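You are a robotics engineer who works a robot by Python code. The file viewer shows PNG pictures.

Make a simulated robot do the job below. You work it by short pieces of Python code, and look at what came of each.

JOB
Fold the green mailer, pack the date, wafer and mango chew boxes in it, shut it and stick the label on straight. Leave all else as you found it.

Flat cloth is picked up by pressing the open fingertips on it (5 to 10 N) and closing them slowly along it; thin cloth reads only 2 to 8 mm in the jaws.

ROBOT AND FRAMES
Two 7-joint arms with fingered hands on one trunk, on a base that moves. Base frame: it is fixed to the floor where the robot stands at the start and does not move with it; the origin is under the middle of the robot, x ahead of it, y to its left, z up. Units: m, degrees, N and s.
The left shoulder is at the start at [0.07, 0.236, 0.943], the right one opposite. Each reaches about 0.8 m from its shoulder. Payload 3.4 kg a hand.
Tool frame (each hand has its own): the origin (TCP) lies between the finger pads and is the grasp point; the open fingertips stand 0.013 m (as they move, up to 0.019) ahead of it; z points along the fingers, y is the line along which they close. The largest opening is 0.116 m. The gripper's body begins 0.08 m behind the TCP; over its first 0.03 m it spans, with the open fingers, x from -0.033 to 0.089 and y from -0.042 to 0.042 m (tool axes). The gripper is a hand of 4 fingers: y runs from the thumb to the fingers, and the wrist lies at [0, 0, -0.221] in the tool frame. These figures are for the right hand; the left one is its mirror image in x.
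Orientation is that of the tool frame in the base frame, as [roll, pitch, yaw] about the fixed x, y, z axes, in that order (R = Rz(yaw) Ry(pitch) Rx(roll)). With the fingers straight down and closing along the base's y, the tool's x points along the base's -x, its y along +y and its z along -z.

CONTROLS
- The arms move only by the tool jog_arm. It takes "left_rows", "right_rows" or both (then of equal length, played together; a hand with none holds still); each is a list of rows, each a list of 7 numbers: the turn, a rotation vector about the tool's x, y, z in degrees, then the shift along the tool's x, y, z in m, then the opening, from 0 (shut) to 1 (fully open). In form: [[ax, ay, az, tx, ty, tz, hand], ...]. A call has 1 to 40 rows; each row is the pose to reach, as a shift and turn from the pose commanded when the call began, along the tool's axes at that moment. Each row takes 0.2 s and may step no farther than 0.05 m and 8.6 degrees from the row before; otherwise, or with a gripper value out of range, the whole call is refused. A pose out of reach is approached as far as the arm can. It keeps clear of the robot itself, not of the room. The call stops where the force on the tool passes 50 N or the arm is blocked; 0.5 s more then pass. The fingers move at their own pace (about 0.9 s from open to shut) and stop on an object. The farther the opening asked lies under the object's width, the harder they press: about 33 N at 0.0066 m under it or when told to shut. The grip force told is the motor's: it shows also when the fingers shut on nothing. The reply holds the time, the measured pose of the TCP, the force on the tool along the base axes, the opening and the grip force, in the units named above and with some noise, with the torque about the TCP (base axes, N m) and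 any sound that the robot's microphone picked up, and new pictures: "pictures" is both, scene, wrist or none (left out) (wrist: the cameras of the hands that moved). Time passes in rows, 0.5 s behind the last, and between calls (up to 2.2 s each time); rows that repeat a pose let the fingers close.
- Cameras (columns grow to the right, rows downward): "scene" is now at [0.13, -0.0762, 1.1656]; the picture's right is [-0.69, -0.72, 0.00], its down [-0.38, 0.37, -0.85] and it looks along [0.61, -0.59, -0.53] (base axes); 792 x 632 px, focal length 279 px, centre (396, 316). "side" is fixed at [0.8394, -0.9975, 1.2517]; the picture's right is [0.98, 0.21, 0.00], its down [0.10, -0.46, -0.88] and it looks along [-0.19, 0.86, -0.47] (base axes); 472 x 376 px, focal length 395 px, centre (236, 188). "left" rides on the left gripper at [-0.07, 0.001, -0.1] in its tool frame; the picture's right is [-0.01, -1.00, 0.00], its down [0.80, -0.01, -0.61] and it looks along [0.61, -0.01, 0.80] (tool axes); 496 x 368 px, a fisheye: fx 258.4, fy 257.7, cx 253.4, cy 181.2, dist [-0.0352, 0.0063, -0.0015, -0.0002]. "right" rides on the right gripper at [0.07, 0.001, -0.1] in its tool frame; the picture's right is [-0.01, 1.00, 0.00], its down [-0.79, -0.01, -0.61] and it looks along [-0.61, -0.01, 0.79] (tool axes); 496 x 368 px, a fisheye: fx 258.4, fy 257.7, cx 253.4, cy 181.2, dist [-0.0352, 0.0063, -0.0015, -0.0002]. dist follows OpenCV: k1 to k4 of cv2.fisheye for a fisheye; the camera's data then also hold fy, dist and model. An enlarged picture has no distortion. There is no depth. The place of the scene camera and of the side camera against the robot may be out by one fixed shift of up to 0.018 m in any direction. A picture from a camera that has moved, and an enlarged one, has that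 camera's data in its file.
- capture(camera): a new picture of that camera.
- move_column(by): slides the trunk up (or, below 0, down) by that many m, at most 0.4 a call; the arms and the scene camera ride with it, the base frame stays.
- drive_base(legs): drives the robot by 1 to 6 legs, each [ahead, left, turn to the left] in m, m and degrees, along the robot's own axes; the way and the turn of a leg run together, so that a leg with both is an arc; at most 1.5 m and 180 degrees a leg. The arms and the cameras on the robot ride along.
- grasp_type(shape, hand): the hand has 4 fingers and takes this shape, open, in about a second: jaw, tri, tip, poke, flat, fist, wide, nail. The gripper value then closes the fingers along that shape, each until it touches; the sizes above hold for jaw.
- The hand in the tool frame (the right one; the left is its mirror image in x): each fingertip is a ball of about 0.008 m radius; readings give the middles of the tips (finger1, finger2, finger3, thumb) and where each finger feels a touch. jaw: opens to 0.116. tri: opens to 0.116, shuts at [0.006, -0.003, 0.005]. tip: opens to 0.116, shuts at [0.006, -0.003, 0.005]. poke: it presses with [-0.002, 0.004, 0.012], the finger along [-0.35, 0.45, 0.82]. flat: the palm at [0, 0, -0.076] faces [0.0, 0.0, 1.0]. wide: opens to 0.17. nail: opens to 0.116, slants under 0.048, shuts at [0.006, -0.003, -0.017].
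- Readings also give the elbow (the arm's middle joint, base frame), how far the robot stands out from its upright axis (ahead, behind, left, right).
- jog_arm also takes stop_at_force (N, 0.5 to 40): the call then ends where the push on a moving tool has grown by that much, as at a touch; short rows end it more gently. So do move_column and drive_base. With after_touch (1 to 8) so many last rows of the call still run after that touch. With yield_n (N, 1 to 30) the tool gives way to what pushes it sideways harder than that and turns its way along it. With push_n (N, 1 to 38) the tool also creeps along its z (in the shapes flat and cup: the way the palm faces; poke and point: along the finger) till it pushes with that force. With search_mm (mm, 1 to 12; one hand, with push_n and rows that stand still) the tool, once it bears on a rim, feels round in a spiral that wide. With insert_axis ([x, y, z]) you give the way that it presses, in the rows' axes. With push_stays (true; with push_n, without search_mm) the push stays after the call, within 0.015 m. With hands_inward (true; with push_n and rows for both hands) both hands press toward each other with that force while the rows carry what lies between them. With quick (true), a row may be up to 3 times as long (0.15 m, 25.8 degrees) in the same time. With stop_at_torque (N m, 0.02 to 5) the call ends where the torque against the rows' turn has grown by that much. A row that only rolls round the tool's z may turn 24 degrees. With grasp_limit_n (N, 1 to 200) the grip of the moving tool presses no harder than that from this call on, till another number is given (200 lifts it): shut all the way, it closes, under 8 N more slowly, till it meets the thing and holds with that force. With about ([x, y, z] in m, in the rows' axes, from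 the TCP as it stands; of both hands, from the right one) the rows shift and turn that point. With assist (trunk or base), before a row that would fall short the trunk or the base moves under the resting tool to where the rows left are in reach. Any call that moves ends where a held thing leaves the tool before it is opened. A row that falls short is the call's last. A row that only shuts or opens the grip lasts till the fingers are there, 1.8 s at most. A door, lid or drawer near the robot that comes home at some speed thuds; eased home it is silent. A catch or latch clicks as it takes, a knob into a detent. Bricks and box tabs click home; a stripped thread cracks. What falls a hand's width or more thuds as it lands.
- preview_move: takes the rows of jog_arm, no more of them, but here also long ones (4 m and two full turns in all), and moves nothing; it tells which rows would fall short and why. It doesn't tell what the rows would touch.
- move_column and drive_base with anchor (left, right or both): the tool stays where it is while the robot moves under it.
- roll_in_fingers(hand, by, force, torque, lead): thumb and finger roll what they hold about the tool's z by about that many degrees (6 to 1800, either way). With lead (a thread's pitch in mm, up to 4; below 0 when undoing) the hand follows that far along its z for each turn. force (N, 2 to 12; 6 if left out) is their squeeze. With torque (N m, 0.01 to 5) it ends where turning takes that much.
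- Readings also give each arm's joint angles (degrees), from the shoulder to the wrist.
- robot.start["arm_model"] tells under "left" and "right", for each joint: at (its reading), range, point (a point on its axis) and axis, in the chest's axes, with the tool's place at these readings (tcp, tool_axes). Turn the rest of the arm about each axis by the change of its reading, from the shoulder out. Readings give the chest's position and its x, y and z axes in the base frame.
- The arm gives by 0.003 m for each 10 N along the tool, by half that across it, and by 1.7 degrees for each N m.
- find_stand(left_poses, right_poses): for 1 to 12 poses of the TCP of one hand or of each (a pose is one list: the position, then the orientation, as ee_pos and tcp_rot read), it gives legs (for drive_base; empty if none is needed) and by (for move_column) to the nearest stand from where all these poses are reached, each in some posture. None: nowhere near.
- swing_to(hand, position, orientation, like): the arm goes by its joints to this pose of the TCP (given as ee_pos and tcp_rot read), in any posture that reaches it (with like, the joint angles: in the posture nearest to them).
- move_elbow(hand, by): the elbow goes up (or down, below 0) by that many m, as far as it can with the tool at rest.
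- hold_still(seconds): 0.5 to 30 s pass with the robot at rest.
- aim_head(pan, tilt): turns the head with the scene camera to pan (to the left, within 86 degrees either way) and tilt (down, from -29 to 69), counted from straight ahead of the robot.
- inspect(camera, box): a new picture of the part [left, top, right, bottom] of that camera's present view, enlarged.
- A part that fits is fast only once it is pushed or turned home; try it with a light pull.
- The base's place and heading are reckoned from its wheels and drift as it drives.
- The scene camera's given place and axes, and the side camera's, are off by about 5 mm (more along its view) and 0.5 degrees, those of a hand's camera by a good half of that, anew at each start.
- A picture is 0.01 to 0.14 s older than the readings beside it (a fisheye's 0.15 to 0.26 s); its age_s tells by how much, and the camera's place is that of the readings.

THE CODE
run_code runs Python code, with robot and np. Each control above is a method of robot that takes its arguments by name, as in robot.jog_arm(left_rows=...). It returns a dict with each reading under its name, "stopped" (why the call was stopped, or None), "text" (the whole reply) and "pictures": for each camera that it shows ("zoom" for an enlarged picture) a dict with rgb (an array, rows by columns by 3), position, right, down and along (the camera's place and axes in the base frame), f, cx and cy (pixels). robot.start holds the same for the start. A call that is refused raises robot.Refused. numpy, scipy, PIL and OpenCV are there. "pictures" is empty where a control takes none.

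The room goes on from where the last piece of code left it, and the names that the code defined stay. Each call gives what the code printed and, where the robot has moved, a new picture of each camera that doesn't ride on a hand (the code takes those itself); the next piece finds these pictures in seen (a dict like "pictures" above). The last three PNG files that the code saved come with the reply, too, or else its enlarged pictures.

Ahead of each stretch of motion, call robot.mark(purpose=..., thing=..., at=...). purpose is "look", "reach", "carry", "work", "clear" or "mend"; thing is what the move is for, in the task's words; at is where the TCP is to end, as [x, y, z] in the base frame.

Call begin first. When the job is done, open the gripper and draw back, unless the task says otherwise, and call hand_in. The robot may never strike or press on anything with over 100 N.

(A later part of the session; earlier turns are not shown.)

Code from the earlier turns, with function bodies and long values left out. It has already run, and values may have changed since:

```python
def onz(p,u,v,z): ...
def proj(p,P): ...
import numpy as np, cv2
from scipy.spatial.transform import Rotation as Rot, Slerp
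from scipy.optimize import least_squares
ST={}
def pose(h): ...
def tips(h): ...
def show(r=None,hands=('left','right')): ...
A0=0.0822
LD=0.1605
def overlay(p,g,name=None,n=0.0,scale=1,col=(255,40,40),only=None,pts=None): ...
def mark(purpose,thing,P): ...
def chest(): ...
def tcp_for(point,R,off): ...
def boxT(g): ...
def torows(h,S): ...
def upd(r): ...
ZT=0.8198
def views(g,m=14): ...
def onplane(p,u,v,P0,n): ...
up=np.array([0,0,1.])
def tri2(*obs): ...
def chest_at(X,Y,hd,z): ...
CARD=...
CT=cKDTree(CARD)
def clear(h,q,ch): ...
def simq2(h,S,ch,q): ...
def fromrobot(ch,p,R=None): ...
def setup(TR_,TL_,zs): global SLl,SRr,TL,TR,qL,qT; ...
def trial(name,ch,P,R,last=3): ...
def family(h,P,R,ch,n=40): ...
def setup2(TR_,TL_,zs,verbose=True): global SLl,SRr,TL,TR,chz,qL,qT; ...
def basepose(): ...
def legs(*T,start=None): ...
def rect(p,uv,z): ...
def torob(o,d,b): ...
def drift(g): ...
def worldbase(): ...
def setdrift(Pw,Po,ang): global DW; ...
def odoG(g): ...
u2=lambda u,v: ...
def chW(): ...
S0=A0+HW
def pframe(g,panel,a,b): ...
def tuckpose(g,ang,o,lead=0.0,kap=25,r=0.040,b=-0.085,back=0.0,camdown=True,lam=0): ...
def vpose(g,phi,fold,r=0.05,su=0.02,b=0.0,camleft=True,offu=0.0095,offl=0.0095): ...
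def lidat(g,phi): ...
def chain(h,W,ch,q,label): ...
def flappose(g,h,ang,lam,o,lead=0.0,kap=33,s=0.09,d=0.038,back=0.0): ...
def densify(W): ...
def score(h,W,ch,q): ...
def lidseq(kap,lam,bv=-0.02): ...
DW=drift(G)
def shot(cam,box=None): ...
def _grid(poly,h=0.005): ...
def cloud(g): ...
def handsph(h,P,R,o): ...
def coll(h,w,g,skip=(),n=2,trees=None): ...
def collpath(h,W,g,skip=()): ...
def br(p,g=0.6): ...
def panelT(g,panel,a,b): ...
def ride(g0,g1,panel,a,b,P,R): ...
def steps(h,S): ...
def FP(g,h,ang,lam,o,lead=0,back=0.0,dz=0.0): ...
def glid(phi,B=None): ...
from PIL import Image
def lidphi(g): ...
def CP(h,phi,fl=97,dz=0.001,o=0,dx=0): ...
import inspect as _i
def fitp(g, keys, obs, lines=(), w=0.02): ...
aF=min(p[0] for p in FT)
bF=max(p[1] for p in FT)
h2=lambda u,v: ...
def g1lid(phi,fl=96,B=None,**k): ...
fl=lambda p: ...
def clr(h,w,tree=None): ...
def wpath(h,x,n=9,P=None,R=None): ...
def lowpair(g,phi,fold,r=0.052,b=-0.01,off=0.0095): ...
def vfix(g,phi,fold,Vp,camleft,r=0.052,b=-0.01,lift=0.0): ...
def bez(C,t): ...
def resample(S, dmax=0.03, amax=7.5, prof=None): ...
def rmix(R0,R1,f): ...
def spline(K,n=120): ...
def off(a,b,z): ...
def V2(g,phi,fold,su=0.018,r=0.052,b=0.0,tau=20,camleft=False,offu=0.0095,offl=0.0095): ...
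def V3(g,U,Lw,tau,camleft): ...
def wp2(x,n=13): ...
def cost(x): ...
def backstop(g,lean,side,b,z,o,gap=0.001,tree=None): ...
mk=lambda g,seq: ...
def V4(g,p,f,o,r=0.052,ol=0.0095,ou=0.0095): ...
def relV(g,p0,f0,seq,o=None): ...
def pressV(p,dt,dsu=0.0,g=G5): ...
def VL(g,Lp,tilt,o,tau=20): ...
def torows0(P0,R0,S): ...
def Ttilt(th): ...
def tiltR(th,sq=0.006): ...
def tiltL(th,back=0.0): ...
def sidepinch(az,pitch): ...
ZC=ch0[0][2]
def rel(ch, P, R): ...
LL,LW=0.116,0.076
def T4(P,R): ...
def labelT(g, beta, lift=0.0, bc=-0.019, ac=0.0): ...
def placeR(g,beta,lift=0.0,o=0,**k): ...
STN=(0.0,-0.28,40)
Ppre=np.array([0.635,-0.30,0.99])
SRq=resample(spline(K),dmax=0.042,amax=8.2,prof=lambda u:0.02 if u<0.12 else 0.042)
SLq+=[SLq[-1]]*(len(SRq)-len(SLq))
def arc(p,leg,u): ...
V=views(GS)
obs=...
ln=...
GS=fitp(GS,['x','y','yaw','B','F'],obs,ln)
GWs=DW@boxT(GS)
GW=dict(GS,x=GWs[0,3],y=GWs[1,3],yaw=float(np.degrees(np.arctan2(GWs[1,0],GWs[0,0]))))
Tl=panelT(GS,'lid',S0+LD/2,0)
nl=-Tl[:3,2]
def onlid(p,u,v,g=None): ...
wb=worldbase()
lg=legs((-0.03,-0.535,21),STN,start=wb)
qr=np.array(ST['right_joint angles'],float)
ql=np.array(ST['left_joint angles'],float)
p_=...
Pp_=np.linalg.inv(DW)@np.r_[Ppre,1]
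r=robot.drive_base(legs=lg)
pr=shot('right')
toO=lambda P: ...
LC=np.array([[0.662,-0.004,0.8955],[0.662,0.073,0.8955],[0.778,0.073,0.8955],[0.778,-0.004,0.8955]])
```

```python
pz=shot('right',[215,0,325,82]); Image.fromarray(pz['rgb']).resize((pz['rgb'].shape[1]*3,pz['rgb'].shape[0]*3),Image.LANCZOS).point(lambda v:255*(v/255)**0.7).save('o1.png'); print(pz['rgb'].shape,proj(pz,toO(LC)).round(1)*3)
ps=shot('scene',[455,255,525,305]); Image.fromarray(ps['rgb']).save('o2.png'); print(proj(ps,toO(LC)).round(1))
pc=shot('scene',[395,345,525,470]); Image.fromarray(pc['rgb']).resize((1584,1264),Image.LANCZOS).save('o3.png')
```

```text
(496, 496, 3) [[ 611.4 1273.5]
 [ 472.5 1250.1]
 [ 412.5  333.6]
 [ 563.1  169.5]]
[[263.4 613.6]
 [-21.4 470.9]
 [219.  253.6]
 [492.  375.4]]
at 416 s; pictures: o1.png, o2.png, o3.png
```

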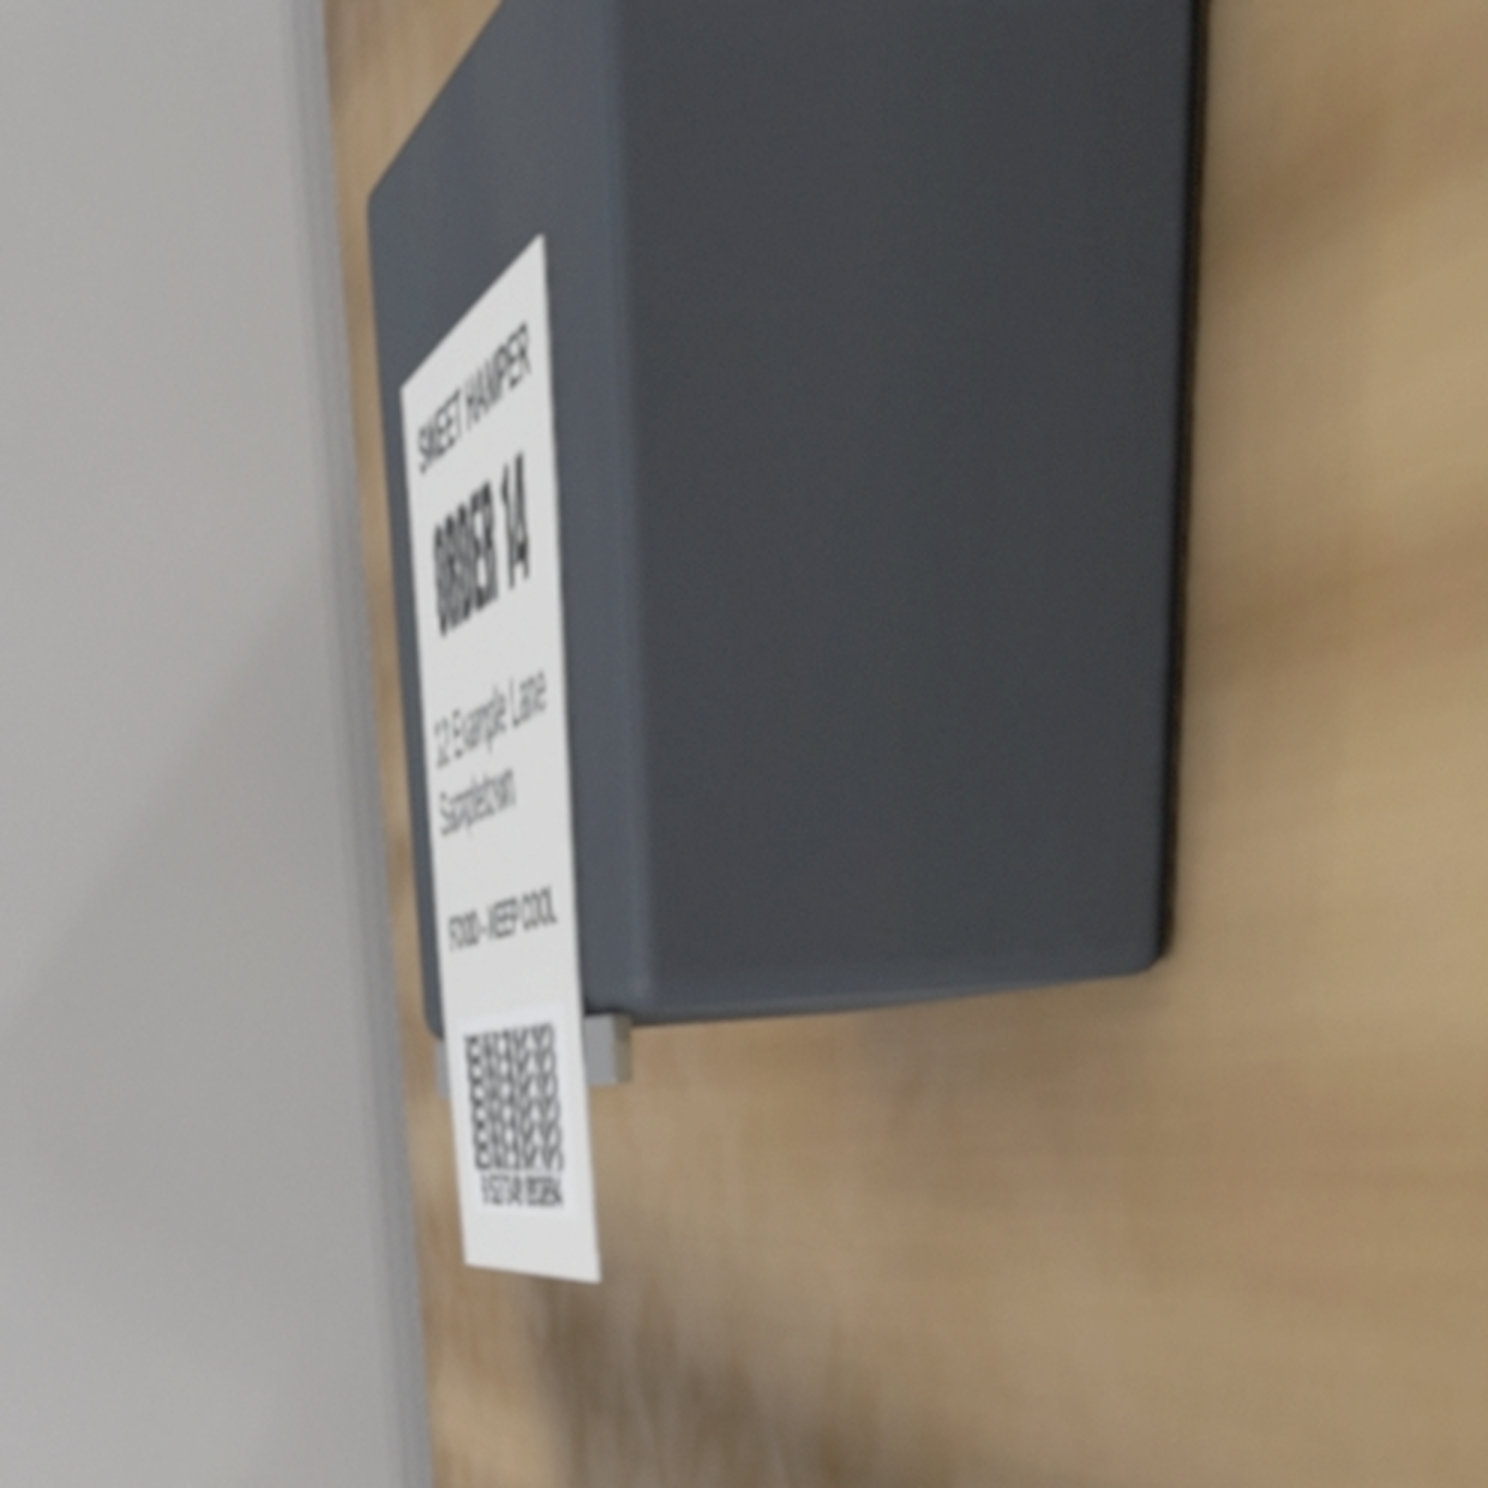

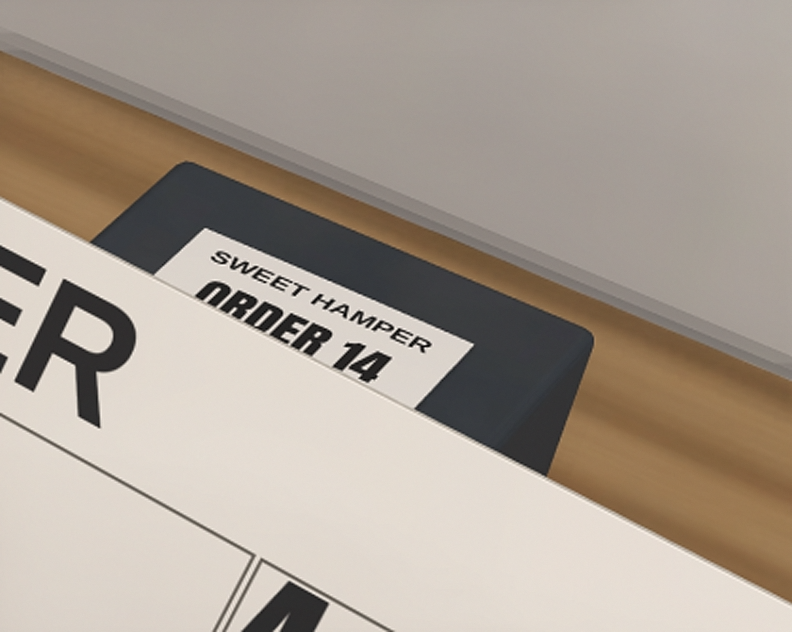

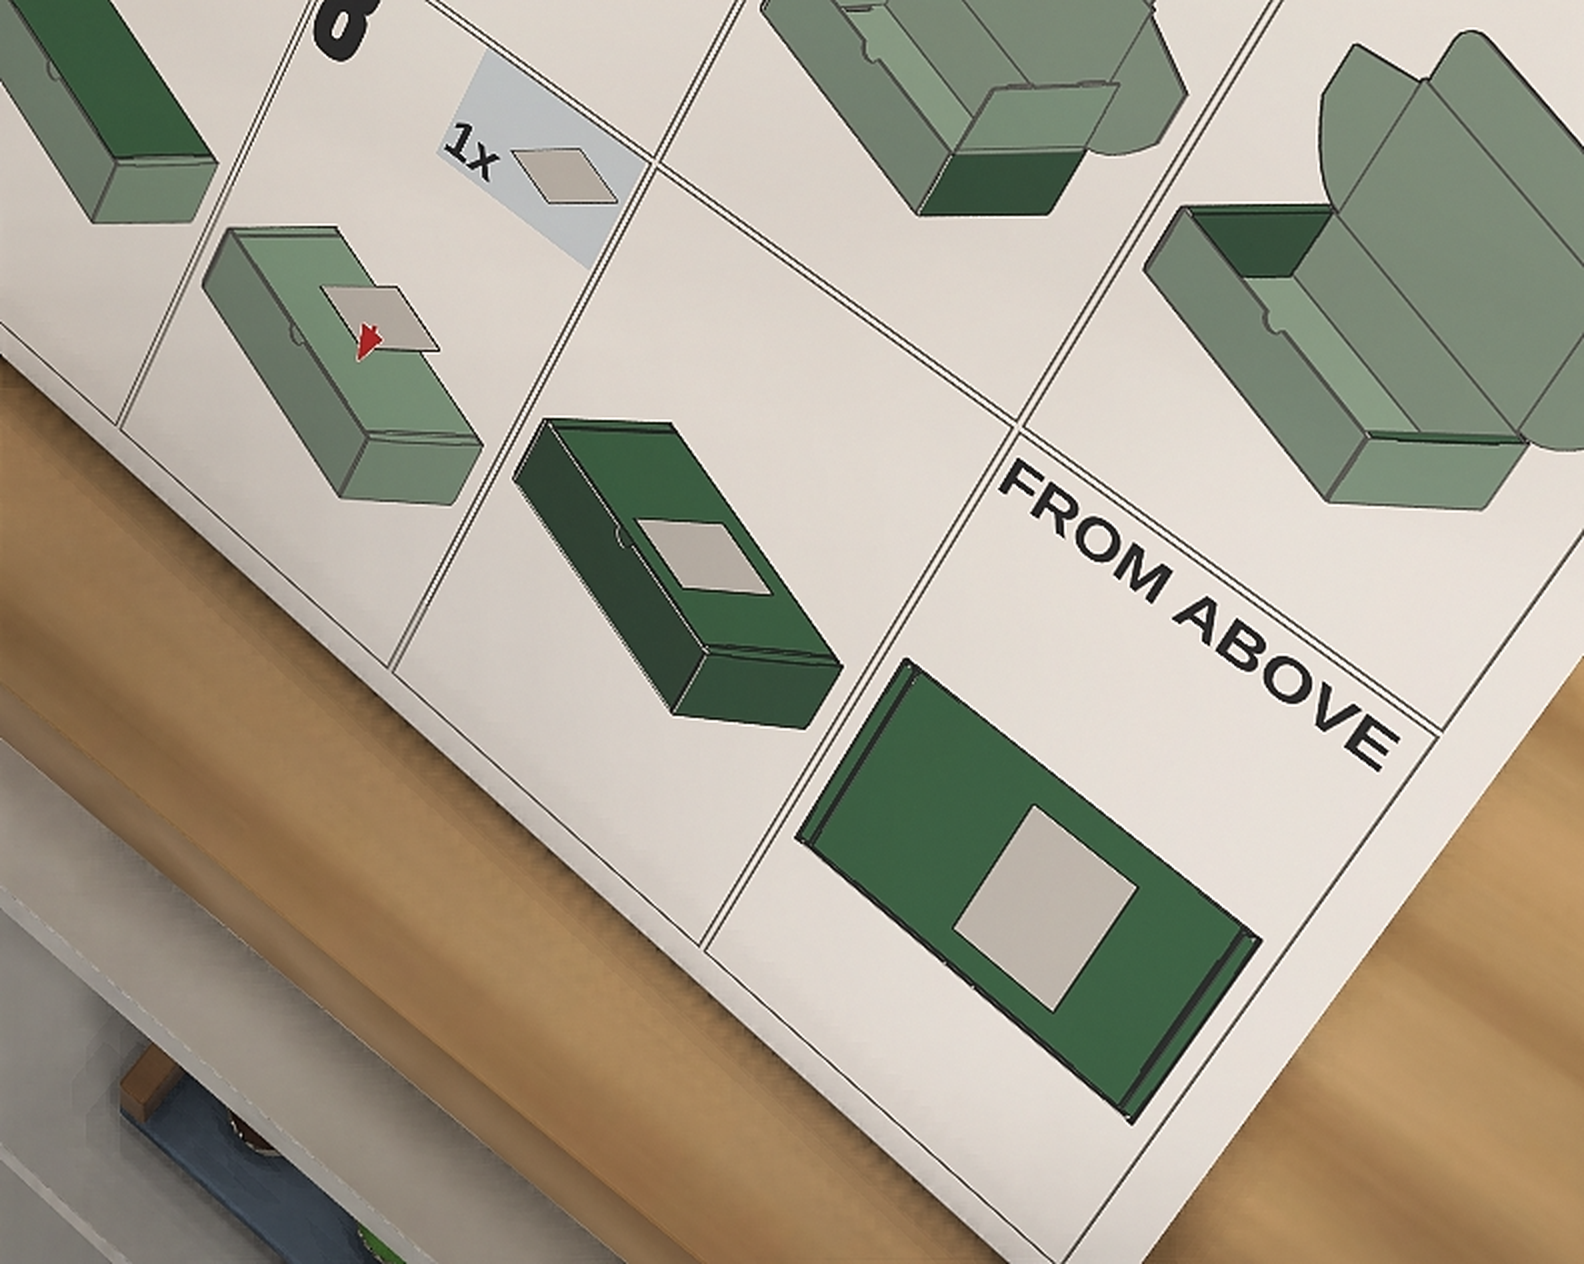

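```python
import cv2
Hm=cv2.getPerspectiveTransform(np.float32([(905,658),(1261,939),(1132,1122),(795,837)]),np.float32([(0.0845,0.131),(0.0845,-0.131),(-0.0845,-0.131),(-0.0845,0.131)]))
cl_=cv2.perspectiveTransform(np.float32([[(1034,804),(1138,887),(1054,1012),(954,928)]]),Hm)[0]; print(cl_.round(4),cl_.mean(0))
def labcorn(x,L=None,W_=None):
    L=L or LL; W_=W_ or LW
    R=Rot.from_euler('xyz',x[3:6],degrees=True).as_matrix(); c=np.array([[-L/2,-W_/2,0],[-L/2,W_/2,0],[L/2,W_/2,0],[L/2,-W_/2,0]]); return x[:3]+c@R.T
def fitlab(obs,x0,free=(0,1,2,5),size=False):
    x0=np.r_[np.array(x0,float)[:6],LL,LW]; free=list(free)+([6,7] if size else [])
    def f(v):
        x=x0.copy(); x[free]=v; C_=labcorn(x,x[6],x[7]); r=[]
        for p,i,uv in obs: r+=list((proj(p,C_[i][None])[0]-np.array(uv))*np.linalg.norm(C_[i]-p['position'])/p['f']*1000)
        return np.array(r)
    s=least_squares(f,x0[free],x_scale=[0.001 if i<3 or i>5 else 1 for i in free]); x=x0.copy(); x[free]=s.x; print(x.round(4),'res',s.fun.round(1)); return x
t3=lambda u,v:((u+0.5)/3-0.5,(v+0.5)/3-0.5)
OB1=[(pz,0,t3(600,1282)),(pz,1,t3(466,1263)),(pz,2,t3(402,388)),(pz,3,t3(543,233)),(ps,2,(205,228)),(ps,3,(474,343))]
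x0=np.r_[toO([0.72,0.0345,0.8955])[0],0,0,2]; print(x0)
xa=fitlab(OB1,x0,size=True); xb=fitlab(OB1,x0); xc=fitlab(OB1[:4],x0)
```

```text
[[ 0.0579  0.0175]
 [ 0.0579 -0.0589]
 [-0.0578 -0.0593]
 [-0.0576  0.0172]] [ 0.0001 -0.0209]
[0.6989 0.0559 0.8955 0.     0.     2.    ]
[0.6963 0.0595 0.8983 0.     0.     3.3325 0.1137 0.0749] res [-2.2 -0.5 -1.9  0.7 -2.  -1.2 -2.2 -2.5 -1.5  5.1 -1.7  5.1]
[0.696  0.0606 0.8979 0.     0.     3.065  0.116  0.076 ] res [-1.9  1.3 -1.8  2.1 -2.  -2.5 -1.8 -3.7 -2.4  4.4 -1.8  4.9]
[0.696  0.0726 0.8931 0.     0.     2.8879 0.116  0.076 ] res [-0.7 -0.2 -0.   0.3  0.5 -0.1  0.1 -0. ]
at 416 s; pictures: none, as the robot has not moved
```

```python
xl=fitlab(OB1[:4],np.r_[0.696,0.066,0.8955,0,0,3],free=(0,1,5))
setdrift([0.72,0.0345],xl[:2],2.9); print(worldbase())
pS=shot('scene'); print(proj(pS,toO([[0.486,-0.215,1.082],[0.52,0.215,1.08],[0.337,-0.222,0.82]])).round(0))
def labT(x): return T4(x[:3],Rot.from_euler('xyz',x[3:6],degrees=True).as_matrix())
Rg0=sidepinch(82,3); Tgrip=T4(tcp_for([-0.0465,-0.023,0],Rg0,[0.019,0,0.005]),Rg0)
Tg=labT(xl)@Tgrip; Pg,Rg=Tg[:3,3],Tg[:3,:3]; uz=Rg[:,2]*[1,1,0]
Pr,Rr=pose('right'); Pa=Pg-uz*0.06
K=[(Pr,Rr,0.35),(Pg-uz*0.17+up*0.035+np.array([0.008,0,0]),rmix(Rr,Rg,0.6),0.3),(Pa,Rg,0.25)]
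SRr_=resample(spline(K),prof=lambda u:0.035 if u<0.7 else 0.022); qr=np.array(ST['right_joint angles'],float)
out=simq2('right',SRr_,chest(),qr)
for w,o in zip(SRr_,out):
    n_,C_,rr=handsph('right',*w); CW=C_@DW[:3,:3].T+DW[:3,3]
    print(w[0].round(3),np.round(o[0]).astype(int).tolist(),round(o[1],3),clear('right',o[0],chW())['card'],'hand-card',round((CT.query(CW)[0]-rr).min(),3),'table',round((C_[:,2]-rr).min()-ZT,3))
print(robot.preview_move(right_rows=torows('right',SRr_+[(Pg-uz*0.03,Rg,0.25),(Pg,Rg,0.25)]))['text'][:100])
```

```text
[0.6955 0.0658 0.8955 0.     0.     2.8807 0.116  0.076 ] res [-1.   1.3 -0.7  1.8 -0.5 -0.9 -0.6 -1.2]
[-0.0048 -0.282  40.25  ]
[[571. 337.]
 [373. 234.]
 [486. 481.]]
[ 0.624 -0.239  0.973] [27, 94, -63, 94, 23, 42, -128] 0.0 0.162 hand-card 0.139 table 0.102
[ 0.623 -0.208  0.96 ] [28, 87, -62, 92, 22, 40, -129] 0.0 0.145 hand-card 0.132 table 0.087
[ 0.623 -0.176  0.948] [30, 81, -62, 89, 20, 37, -130] 0.0 0.133 hand-card 0.117 table 0.073
[ 0.624 -0.144  0.935] [32, 74, -62, 85, 18, 36, -130] 0.0 0.122 hand-card 0.107 table 0.06
[ 0.624 -0.112  0.924] [34, 67, -63, 80, 16, 35, -131] 0.0 0.097 hand-card 0.094 table 0.047
[ 0.624 -0.084  0.915] [36, 61, -64, 75, 14, 35, -131] 0.0 0.077 hand-card 0.082 table 0.037
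[ 0.625 -0.063  0.908] [38, 56, -64, 71, 14, 36, -132] 0.0 0.066 hand-card 0.073 table 0.03
[ 0.625 -0.043  0.902] [39, 52, -65, 66, 13, 36, -132] 0.0 0.057 hand-card 0.067 table 0.023
[ 0.626 -0.022  0.896] [41, 47, -65, 60, 12, 38, -132] 0.0 0.054 hand-card 0.065 table 0.017
every row is in reach
right fingertips at the last pose, as now bent (base frame): [[0.622, 0.194, 0
at 416 s; pictures: scene, side
```

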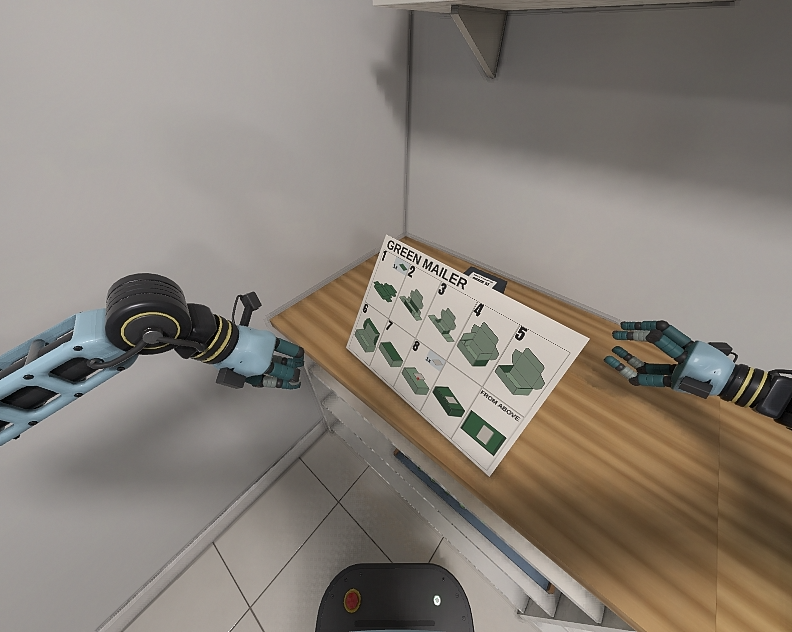

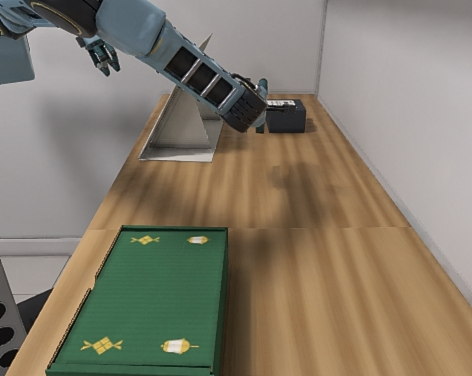

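```python
toW=lambda P:(DW@np.c_[np.atleast_2d(P),np.ones(len(np.atleast_2d(P)))].T).T[:,:3]
for nm,uv,z in(('top right',(588,336),1.082),('top left',(389,236),1.082),('foot right',(490,476),0.822),('foot left',(347,347),0.822)): print(nm,toW(onz(pS,*uv,z)).round(3))
pSd=shot('side'); print(proj(pSd,toO([[0.486,-0.215,1.082],[0.52,0.215,1.08],[0.337,-0.222,0.82],[0.556,-0.222,0.82]])).round(0))
import PIL.ImageDraw as ID
def dots(p,X,name,sc=2):
    im=Image.fromarray(p['rgb']).resize((p['rgb'].shape[1]*sc,p['rgb'].shape[0]*sc)); d=ID.Draw(im)
    for u,v in proj(p,X)*sc:
        if np.isfinite(u) and abs(u)<5000 and abs(v)<5000: d.ellipse([u-1,v-1,u+1,v+1],fill=(255,0,0))
    im.save(name)
dots(pS,toO(CARD),'o1.png'); dots(shot('right'),toO(CARD),'o2.png'); dots(pSd,toO(CARD),'o3.png')
```

```text
top right [[ 0.504 -0.233  1.082]]
top left [[0.535 0.18  1.082]]
foot right [[ 0.348 -0.223  0.822]]
foot left [[0.386 0.199 0.822]]
[[191.  56.]
 [212.  34.]
 [139. 160.]
 [223. 160.]]
at 416 s; pictures: o1.png, o2.png, o3.png
```

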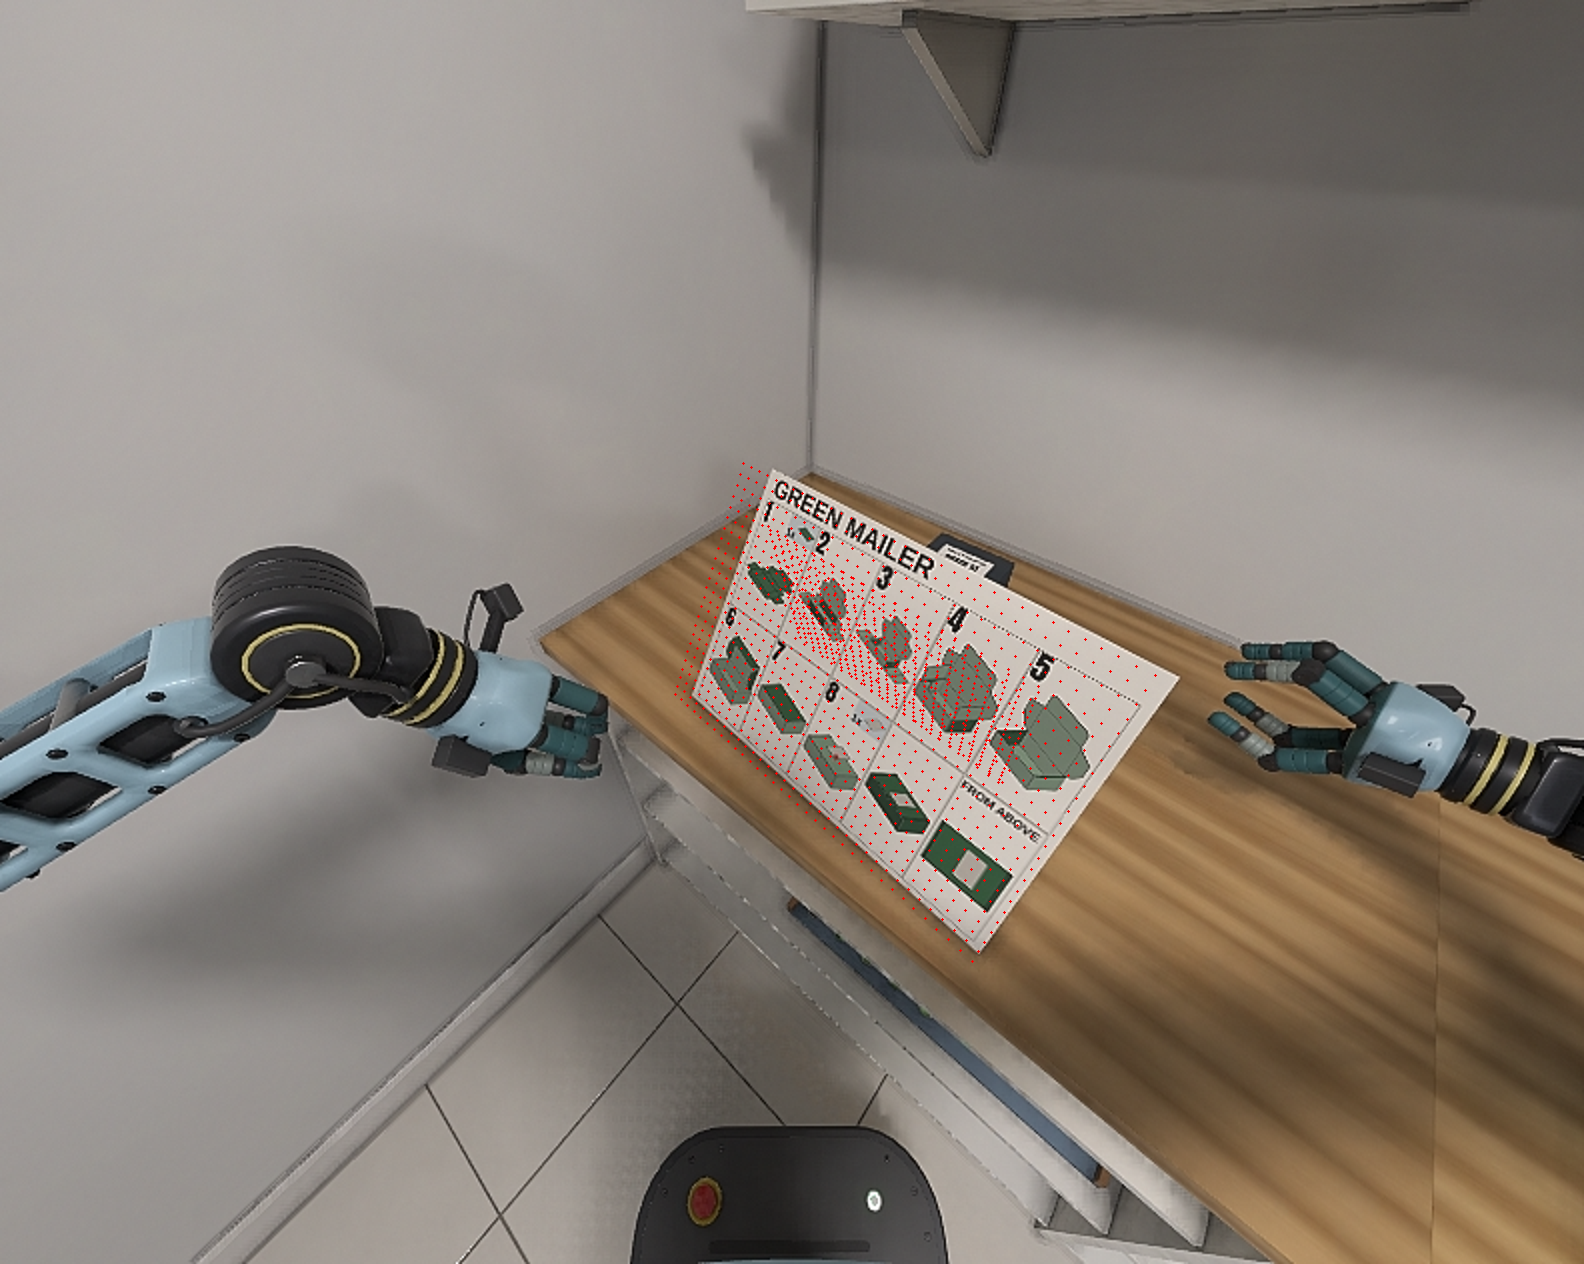

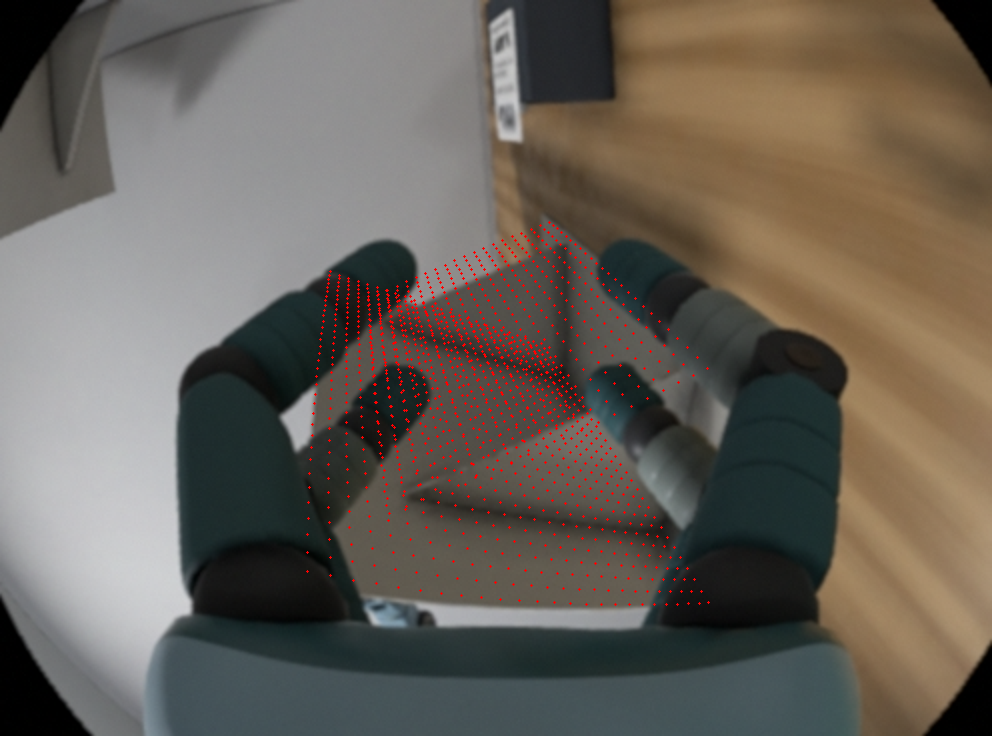

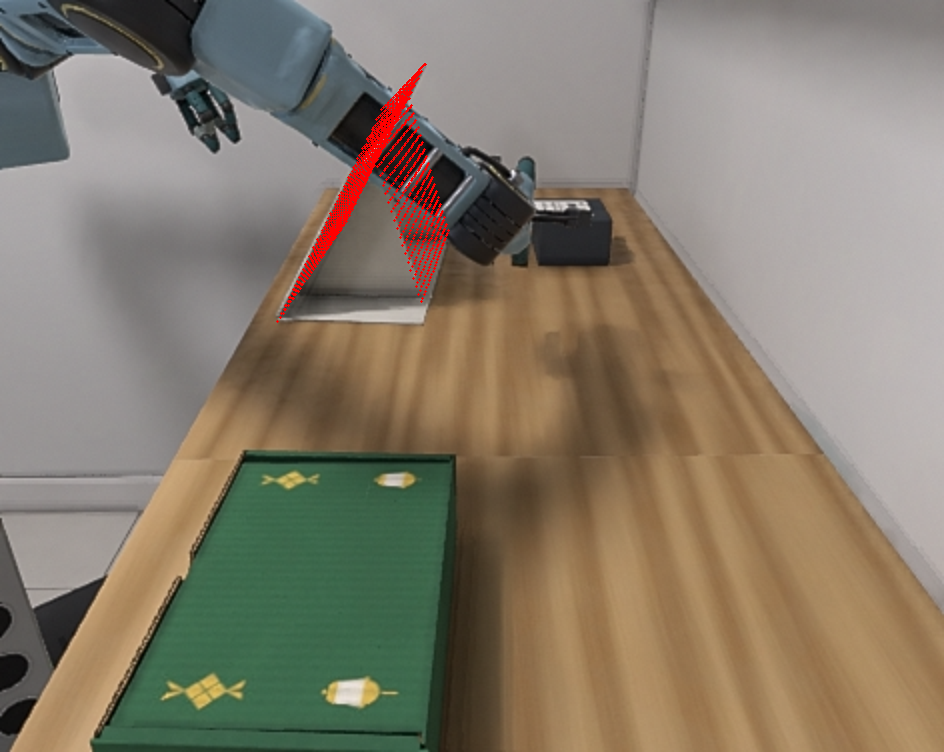

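```python
mark('reach','label',Pg)
r=robot.jog_arm(right_rows=torows('right',SRr_)); upd(r); show(r,('right',)); print(Pa)
pr=shot('right'); uv=proj(pr,labcorn(xl)); print(uv.round(0))
pz2=shot('right',[190,0,330,140]); Image.fromarray(pz2['rgb']).resize((1488,1488),Image.LANCZOS).point(lambda v:255*(v/255)**0.7).save('o1.png'); print((proj(pz2,labcorn(xl))*3).round(0))
Image.fromarray(pr['rgb']).resize((992,736),Image.LANCZOS).point(lambda v:255*(v/255)**0.7).save('o2.png')
ps2=shot('side',[225,80,315,150]); Image.fromarray(ps2['rgb']).resize((944,752)).save('o3.png')
```

```text
t 418.0 stopped: None
R P [ 0.6257 -0.0231  0.8962] z [ 0.09  0.99 -0.05] y [-0.   -0.05 -1.  ] F [-0.1 -0.2 -0.2] op 0.0292 g 0.0 q [39, 47, -62, 62, 9, 36, -131] elb [ 0.43 -0.45  1.05]
   | right joints allow a turn about the tool's z of: [330.0, -70.0]
[ 0.6255 -0.0224  0.8958]
[[249. 117.]
 [246.  96.]
 [244. -25.]
 [246. -57.]]
[[ 640. 1302.]
 [ 617. 1124.]
 [ 578. -313.]
 [ 588. -978.]]
at 418 s; pictures: scene, side, o1.png, o2.png, o3.png
```

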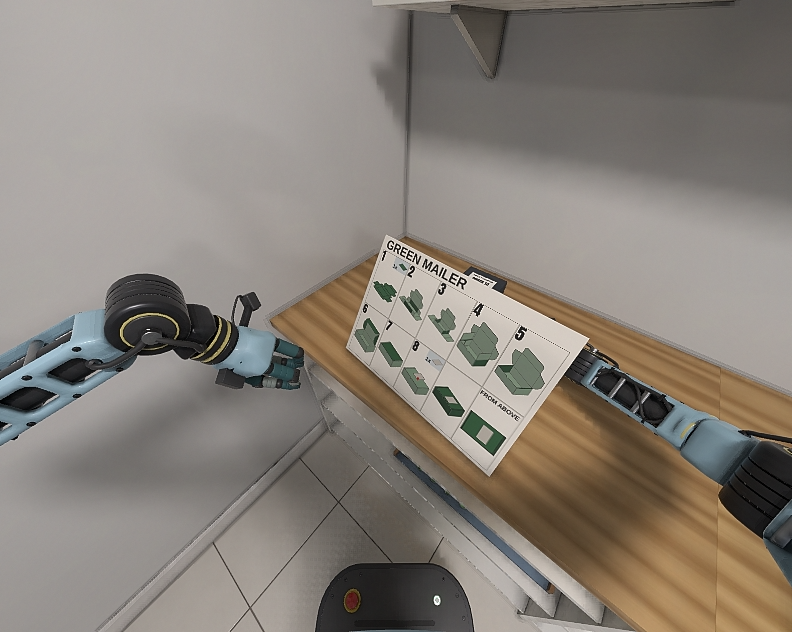

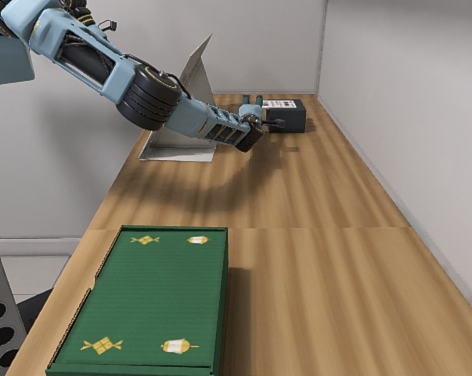

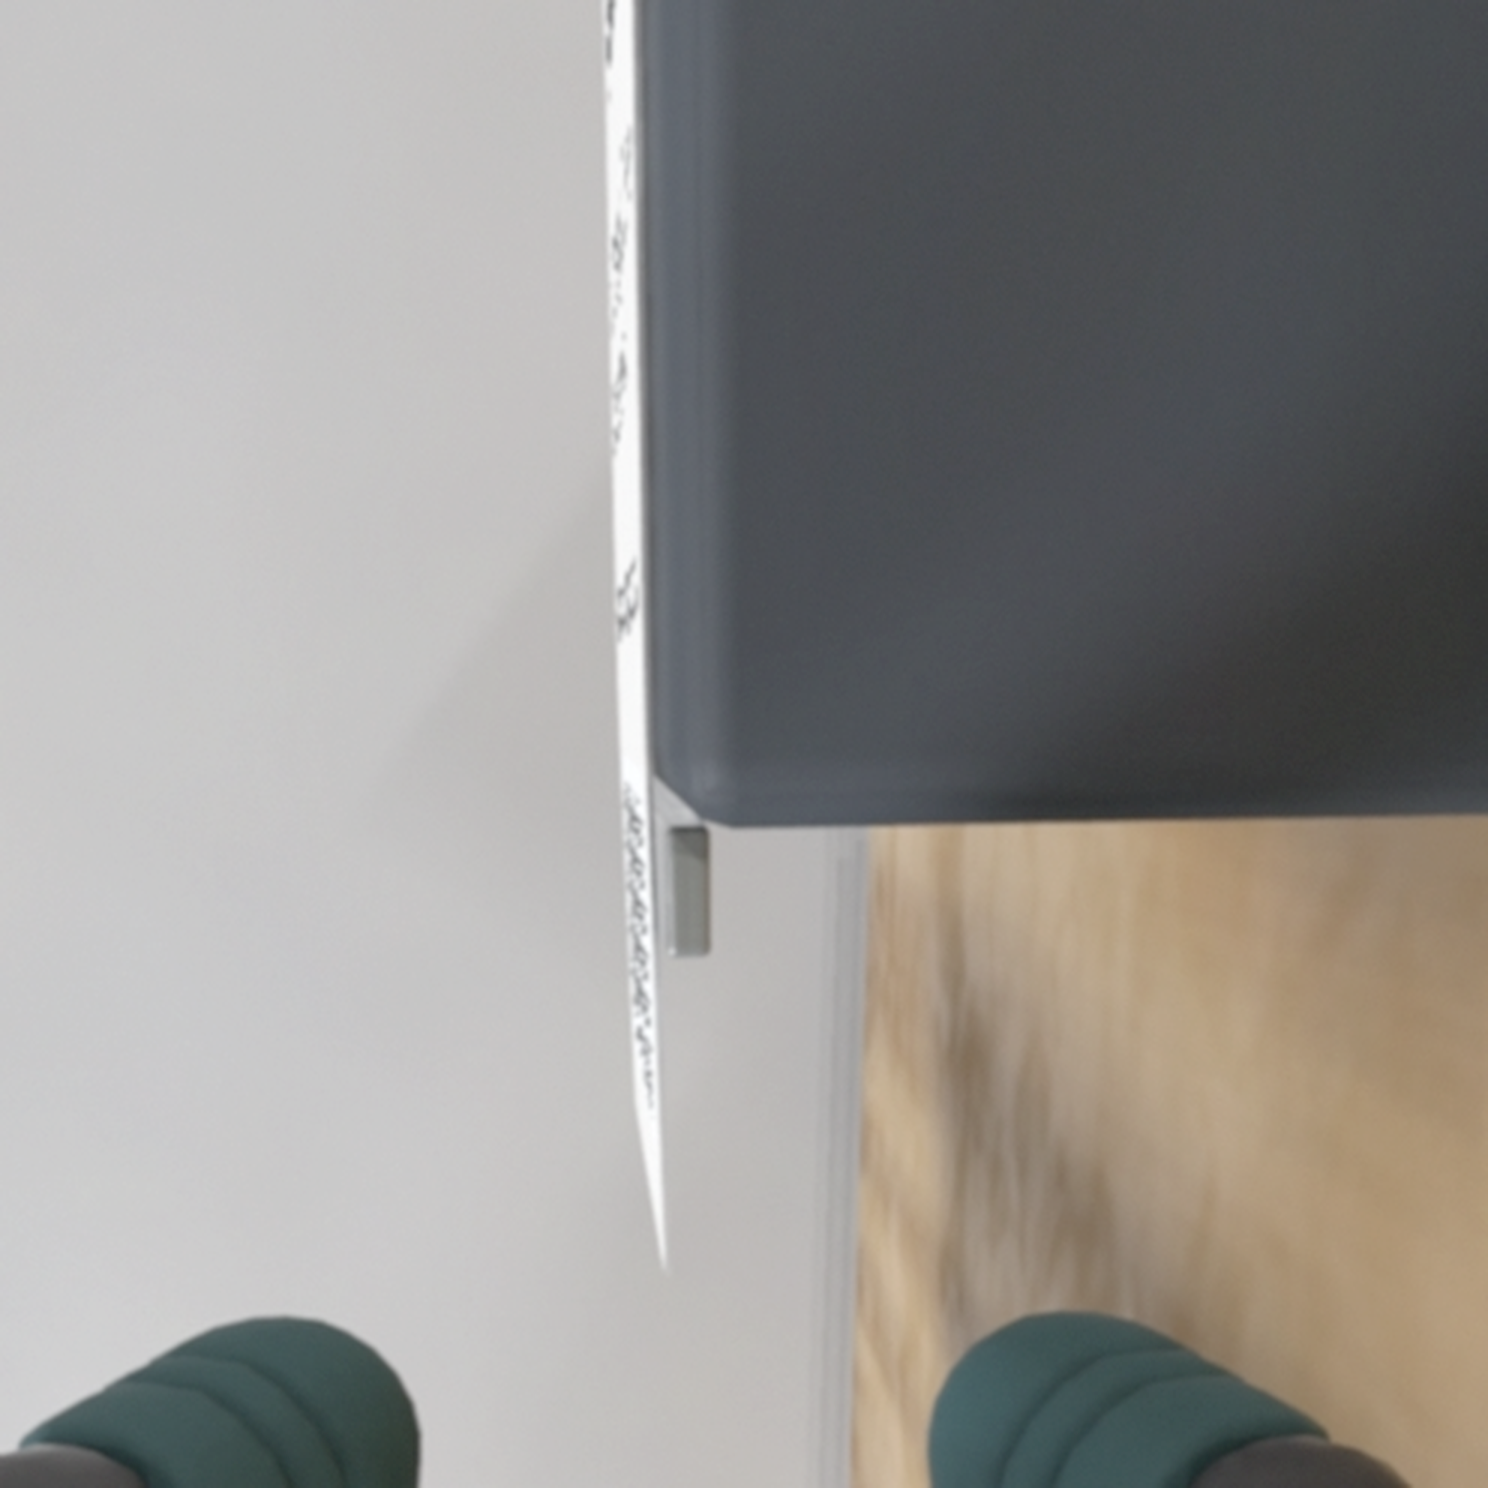

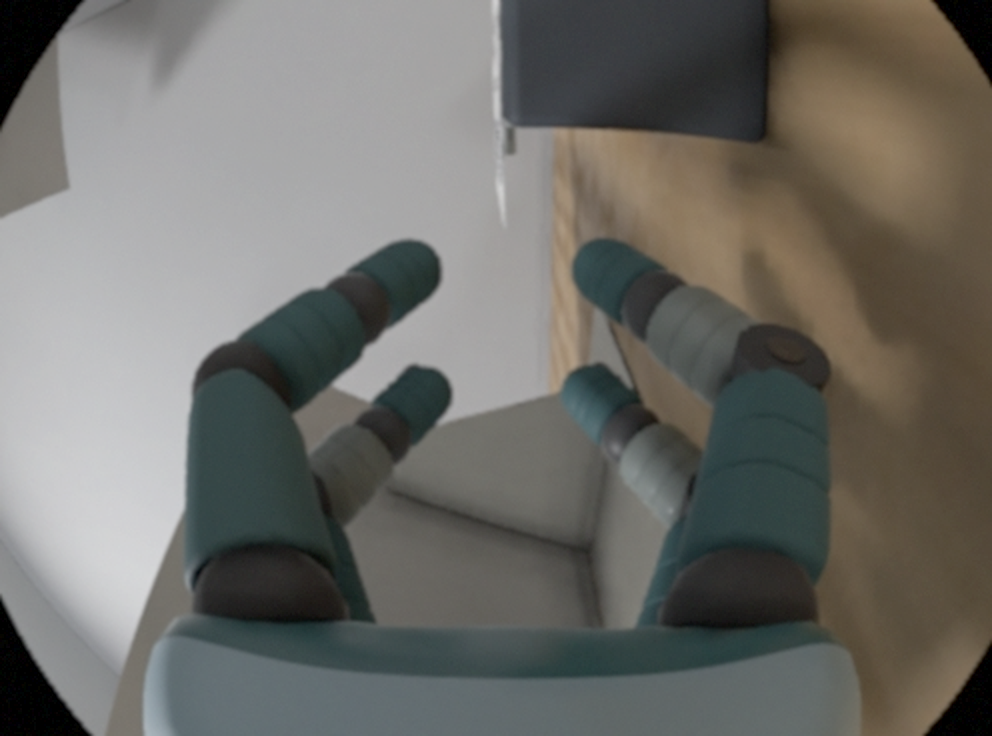

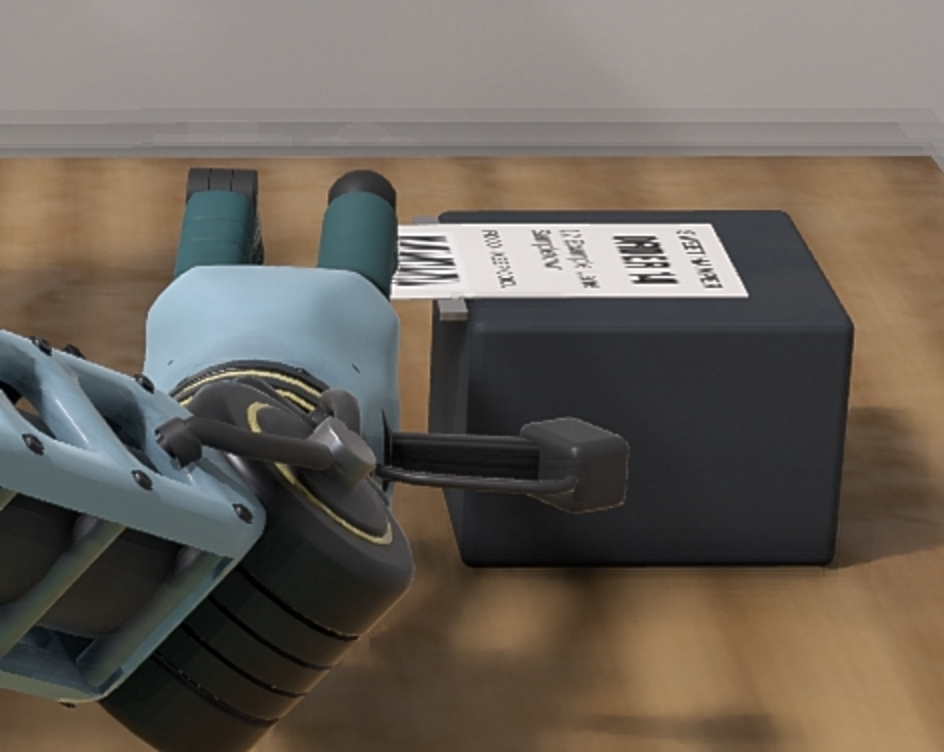

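```python
print('tips px',(proj(pz2,np.array(tips('right')))*3).round(0), 'radius px',0.008*pz2['f']*3/np.linalg.norm(tips('right')[0]-pz2['position']))
OB2=OB1[:4]+[(pz2,0,t3(666,1272)),(pz2,1,t3(636,1108))]
x2=fitlab(OB2,xl); x3=fitlab(OB2,xl,size=True)
Ti=np.linalg.inv(labT(x2))
def inlab(P): return (Ti@np.r_[P,1])[:3]
for nm,(a,b) in dict(plate=((632,1082),(708,955)),corner=((600,1282),(666,1272))).items():
    print(nm,tri2(pz,t3(*a),pz2,t3(*b)) if True else None)
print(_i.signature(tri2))
```

```text
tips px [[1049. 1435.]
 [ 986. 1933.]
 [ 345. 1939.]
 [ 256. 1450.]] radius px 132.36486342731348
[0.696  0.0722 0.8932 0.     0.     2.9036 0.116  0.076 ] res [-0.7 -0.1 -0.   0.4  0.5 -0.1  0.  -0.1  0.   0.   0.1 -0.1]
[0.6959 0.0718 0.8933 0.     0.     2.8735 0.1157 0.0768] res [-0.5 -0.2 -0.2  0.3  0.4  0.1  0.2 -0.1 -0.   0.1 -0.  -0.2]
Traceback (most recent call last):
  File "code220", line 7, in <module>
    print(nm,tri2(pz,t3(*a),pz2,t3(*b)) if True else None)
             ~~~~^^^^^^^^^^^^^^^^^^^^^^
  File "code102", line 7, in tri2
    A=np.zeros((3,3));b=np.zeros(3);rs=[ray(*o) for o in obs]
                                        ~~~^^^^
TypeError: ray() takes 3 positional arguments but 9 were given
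at 418 s; pictures: none, as the robot has not moved
```

```python
xl=x2.copy(); xl[1]=0.0705; xl[2]=0.8945
d=(t3(708,955)[0]-pz2['cx'])/pz2['f']*pz2['right']+(t3(708,955)[1]-pz2['cy'])/pz2['f']*pz2['down']+pz2['along']
o_=inlab(pz2['position']); d_=Ti[:3,:3]@d; print('plate corner',(o_+d_*(-0.05-o_[1])/d_[1]).round(4))
Tg=labT(xl)@Tgrip; Pg,Rg=Tg[:3,3],Tg[:3,:3]; Pr,Rr=pose('right')
S=[(Pr+(Pg-Pr)*f,rmix(Rr,Rg,f),o) for f,o in((0.3,0.25),(0.62,0.25),(0.87,0.2),(0.98,0.16),(1,0.12))]
rows=torows('right',S); rows.append(rows[-1][:6]+[0.0])
mark('reach','label',Pg)
r=robot.jog_arm(right_rows=rows,grasp_limit_n=22); upd(r); show(r,('right',)); print(Pg,[inlab(t).round(4) for t in tips('right')])
pr=shot('right'); Image.fromarray(pr['rgb']).resize((992,736),Image.LANCZOS).point(lambda v:255*(v/255)**0.7).save('o2.png')
pz3=shot('right',[170,0,340,170]); Image.fromarray(pz3['rgb']).resize((992,992),Image.LANCZOS).point(lambda v:255*(v/255)**0.7).save('o1.png')
ps2=shot('side',[225,80,315,150]); Image.fromarray(ps2['rgb']).resize((944,752)).save('o3.png')
```

```text
plate corner [-0.0329 -0.05   -0.0028]
t 420.4 stopped: None
R P [0.6305 0.0443 0.8963] z [ 0.09  0.99 -0.05] y [-0.   -0.05 -1.  ] F [ 0.6  1.3 -1.1] op 0.0 g 21.9 q [47, 34, -65, 46, 5, 38, -128] elb [ 0.43 -0.38  1.05]
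   | right_touch: [[0.0192, 0.0004, 0.0043], -, -, [0.0184, -0.0009, 0.0041]]
   | right joints allow a turn about the tool's z of: [320.0, -50.0]
[0.6313 0.0419 0.8948] [array([-0.0472, -0.0234, -0.0018]), array([-0.0858, -0.018 , -0.0019]), array([-0.0846, -0.0178,  0.0092]), array([-0.0473, -0.0244,  0.0092])]
at 420 s; pictures: scene, side, o2.png, o1.png, o3.png
```

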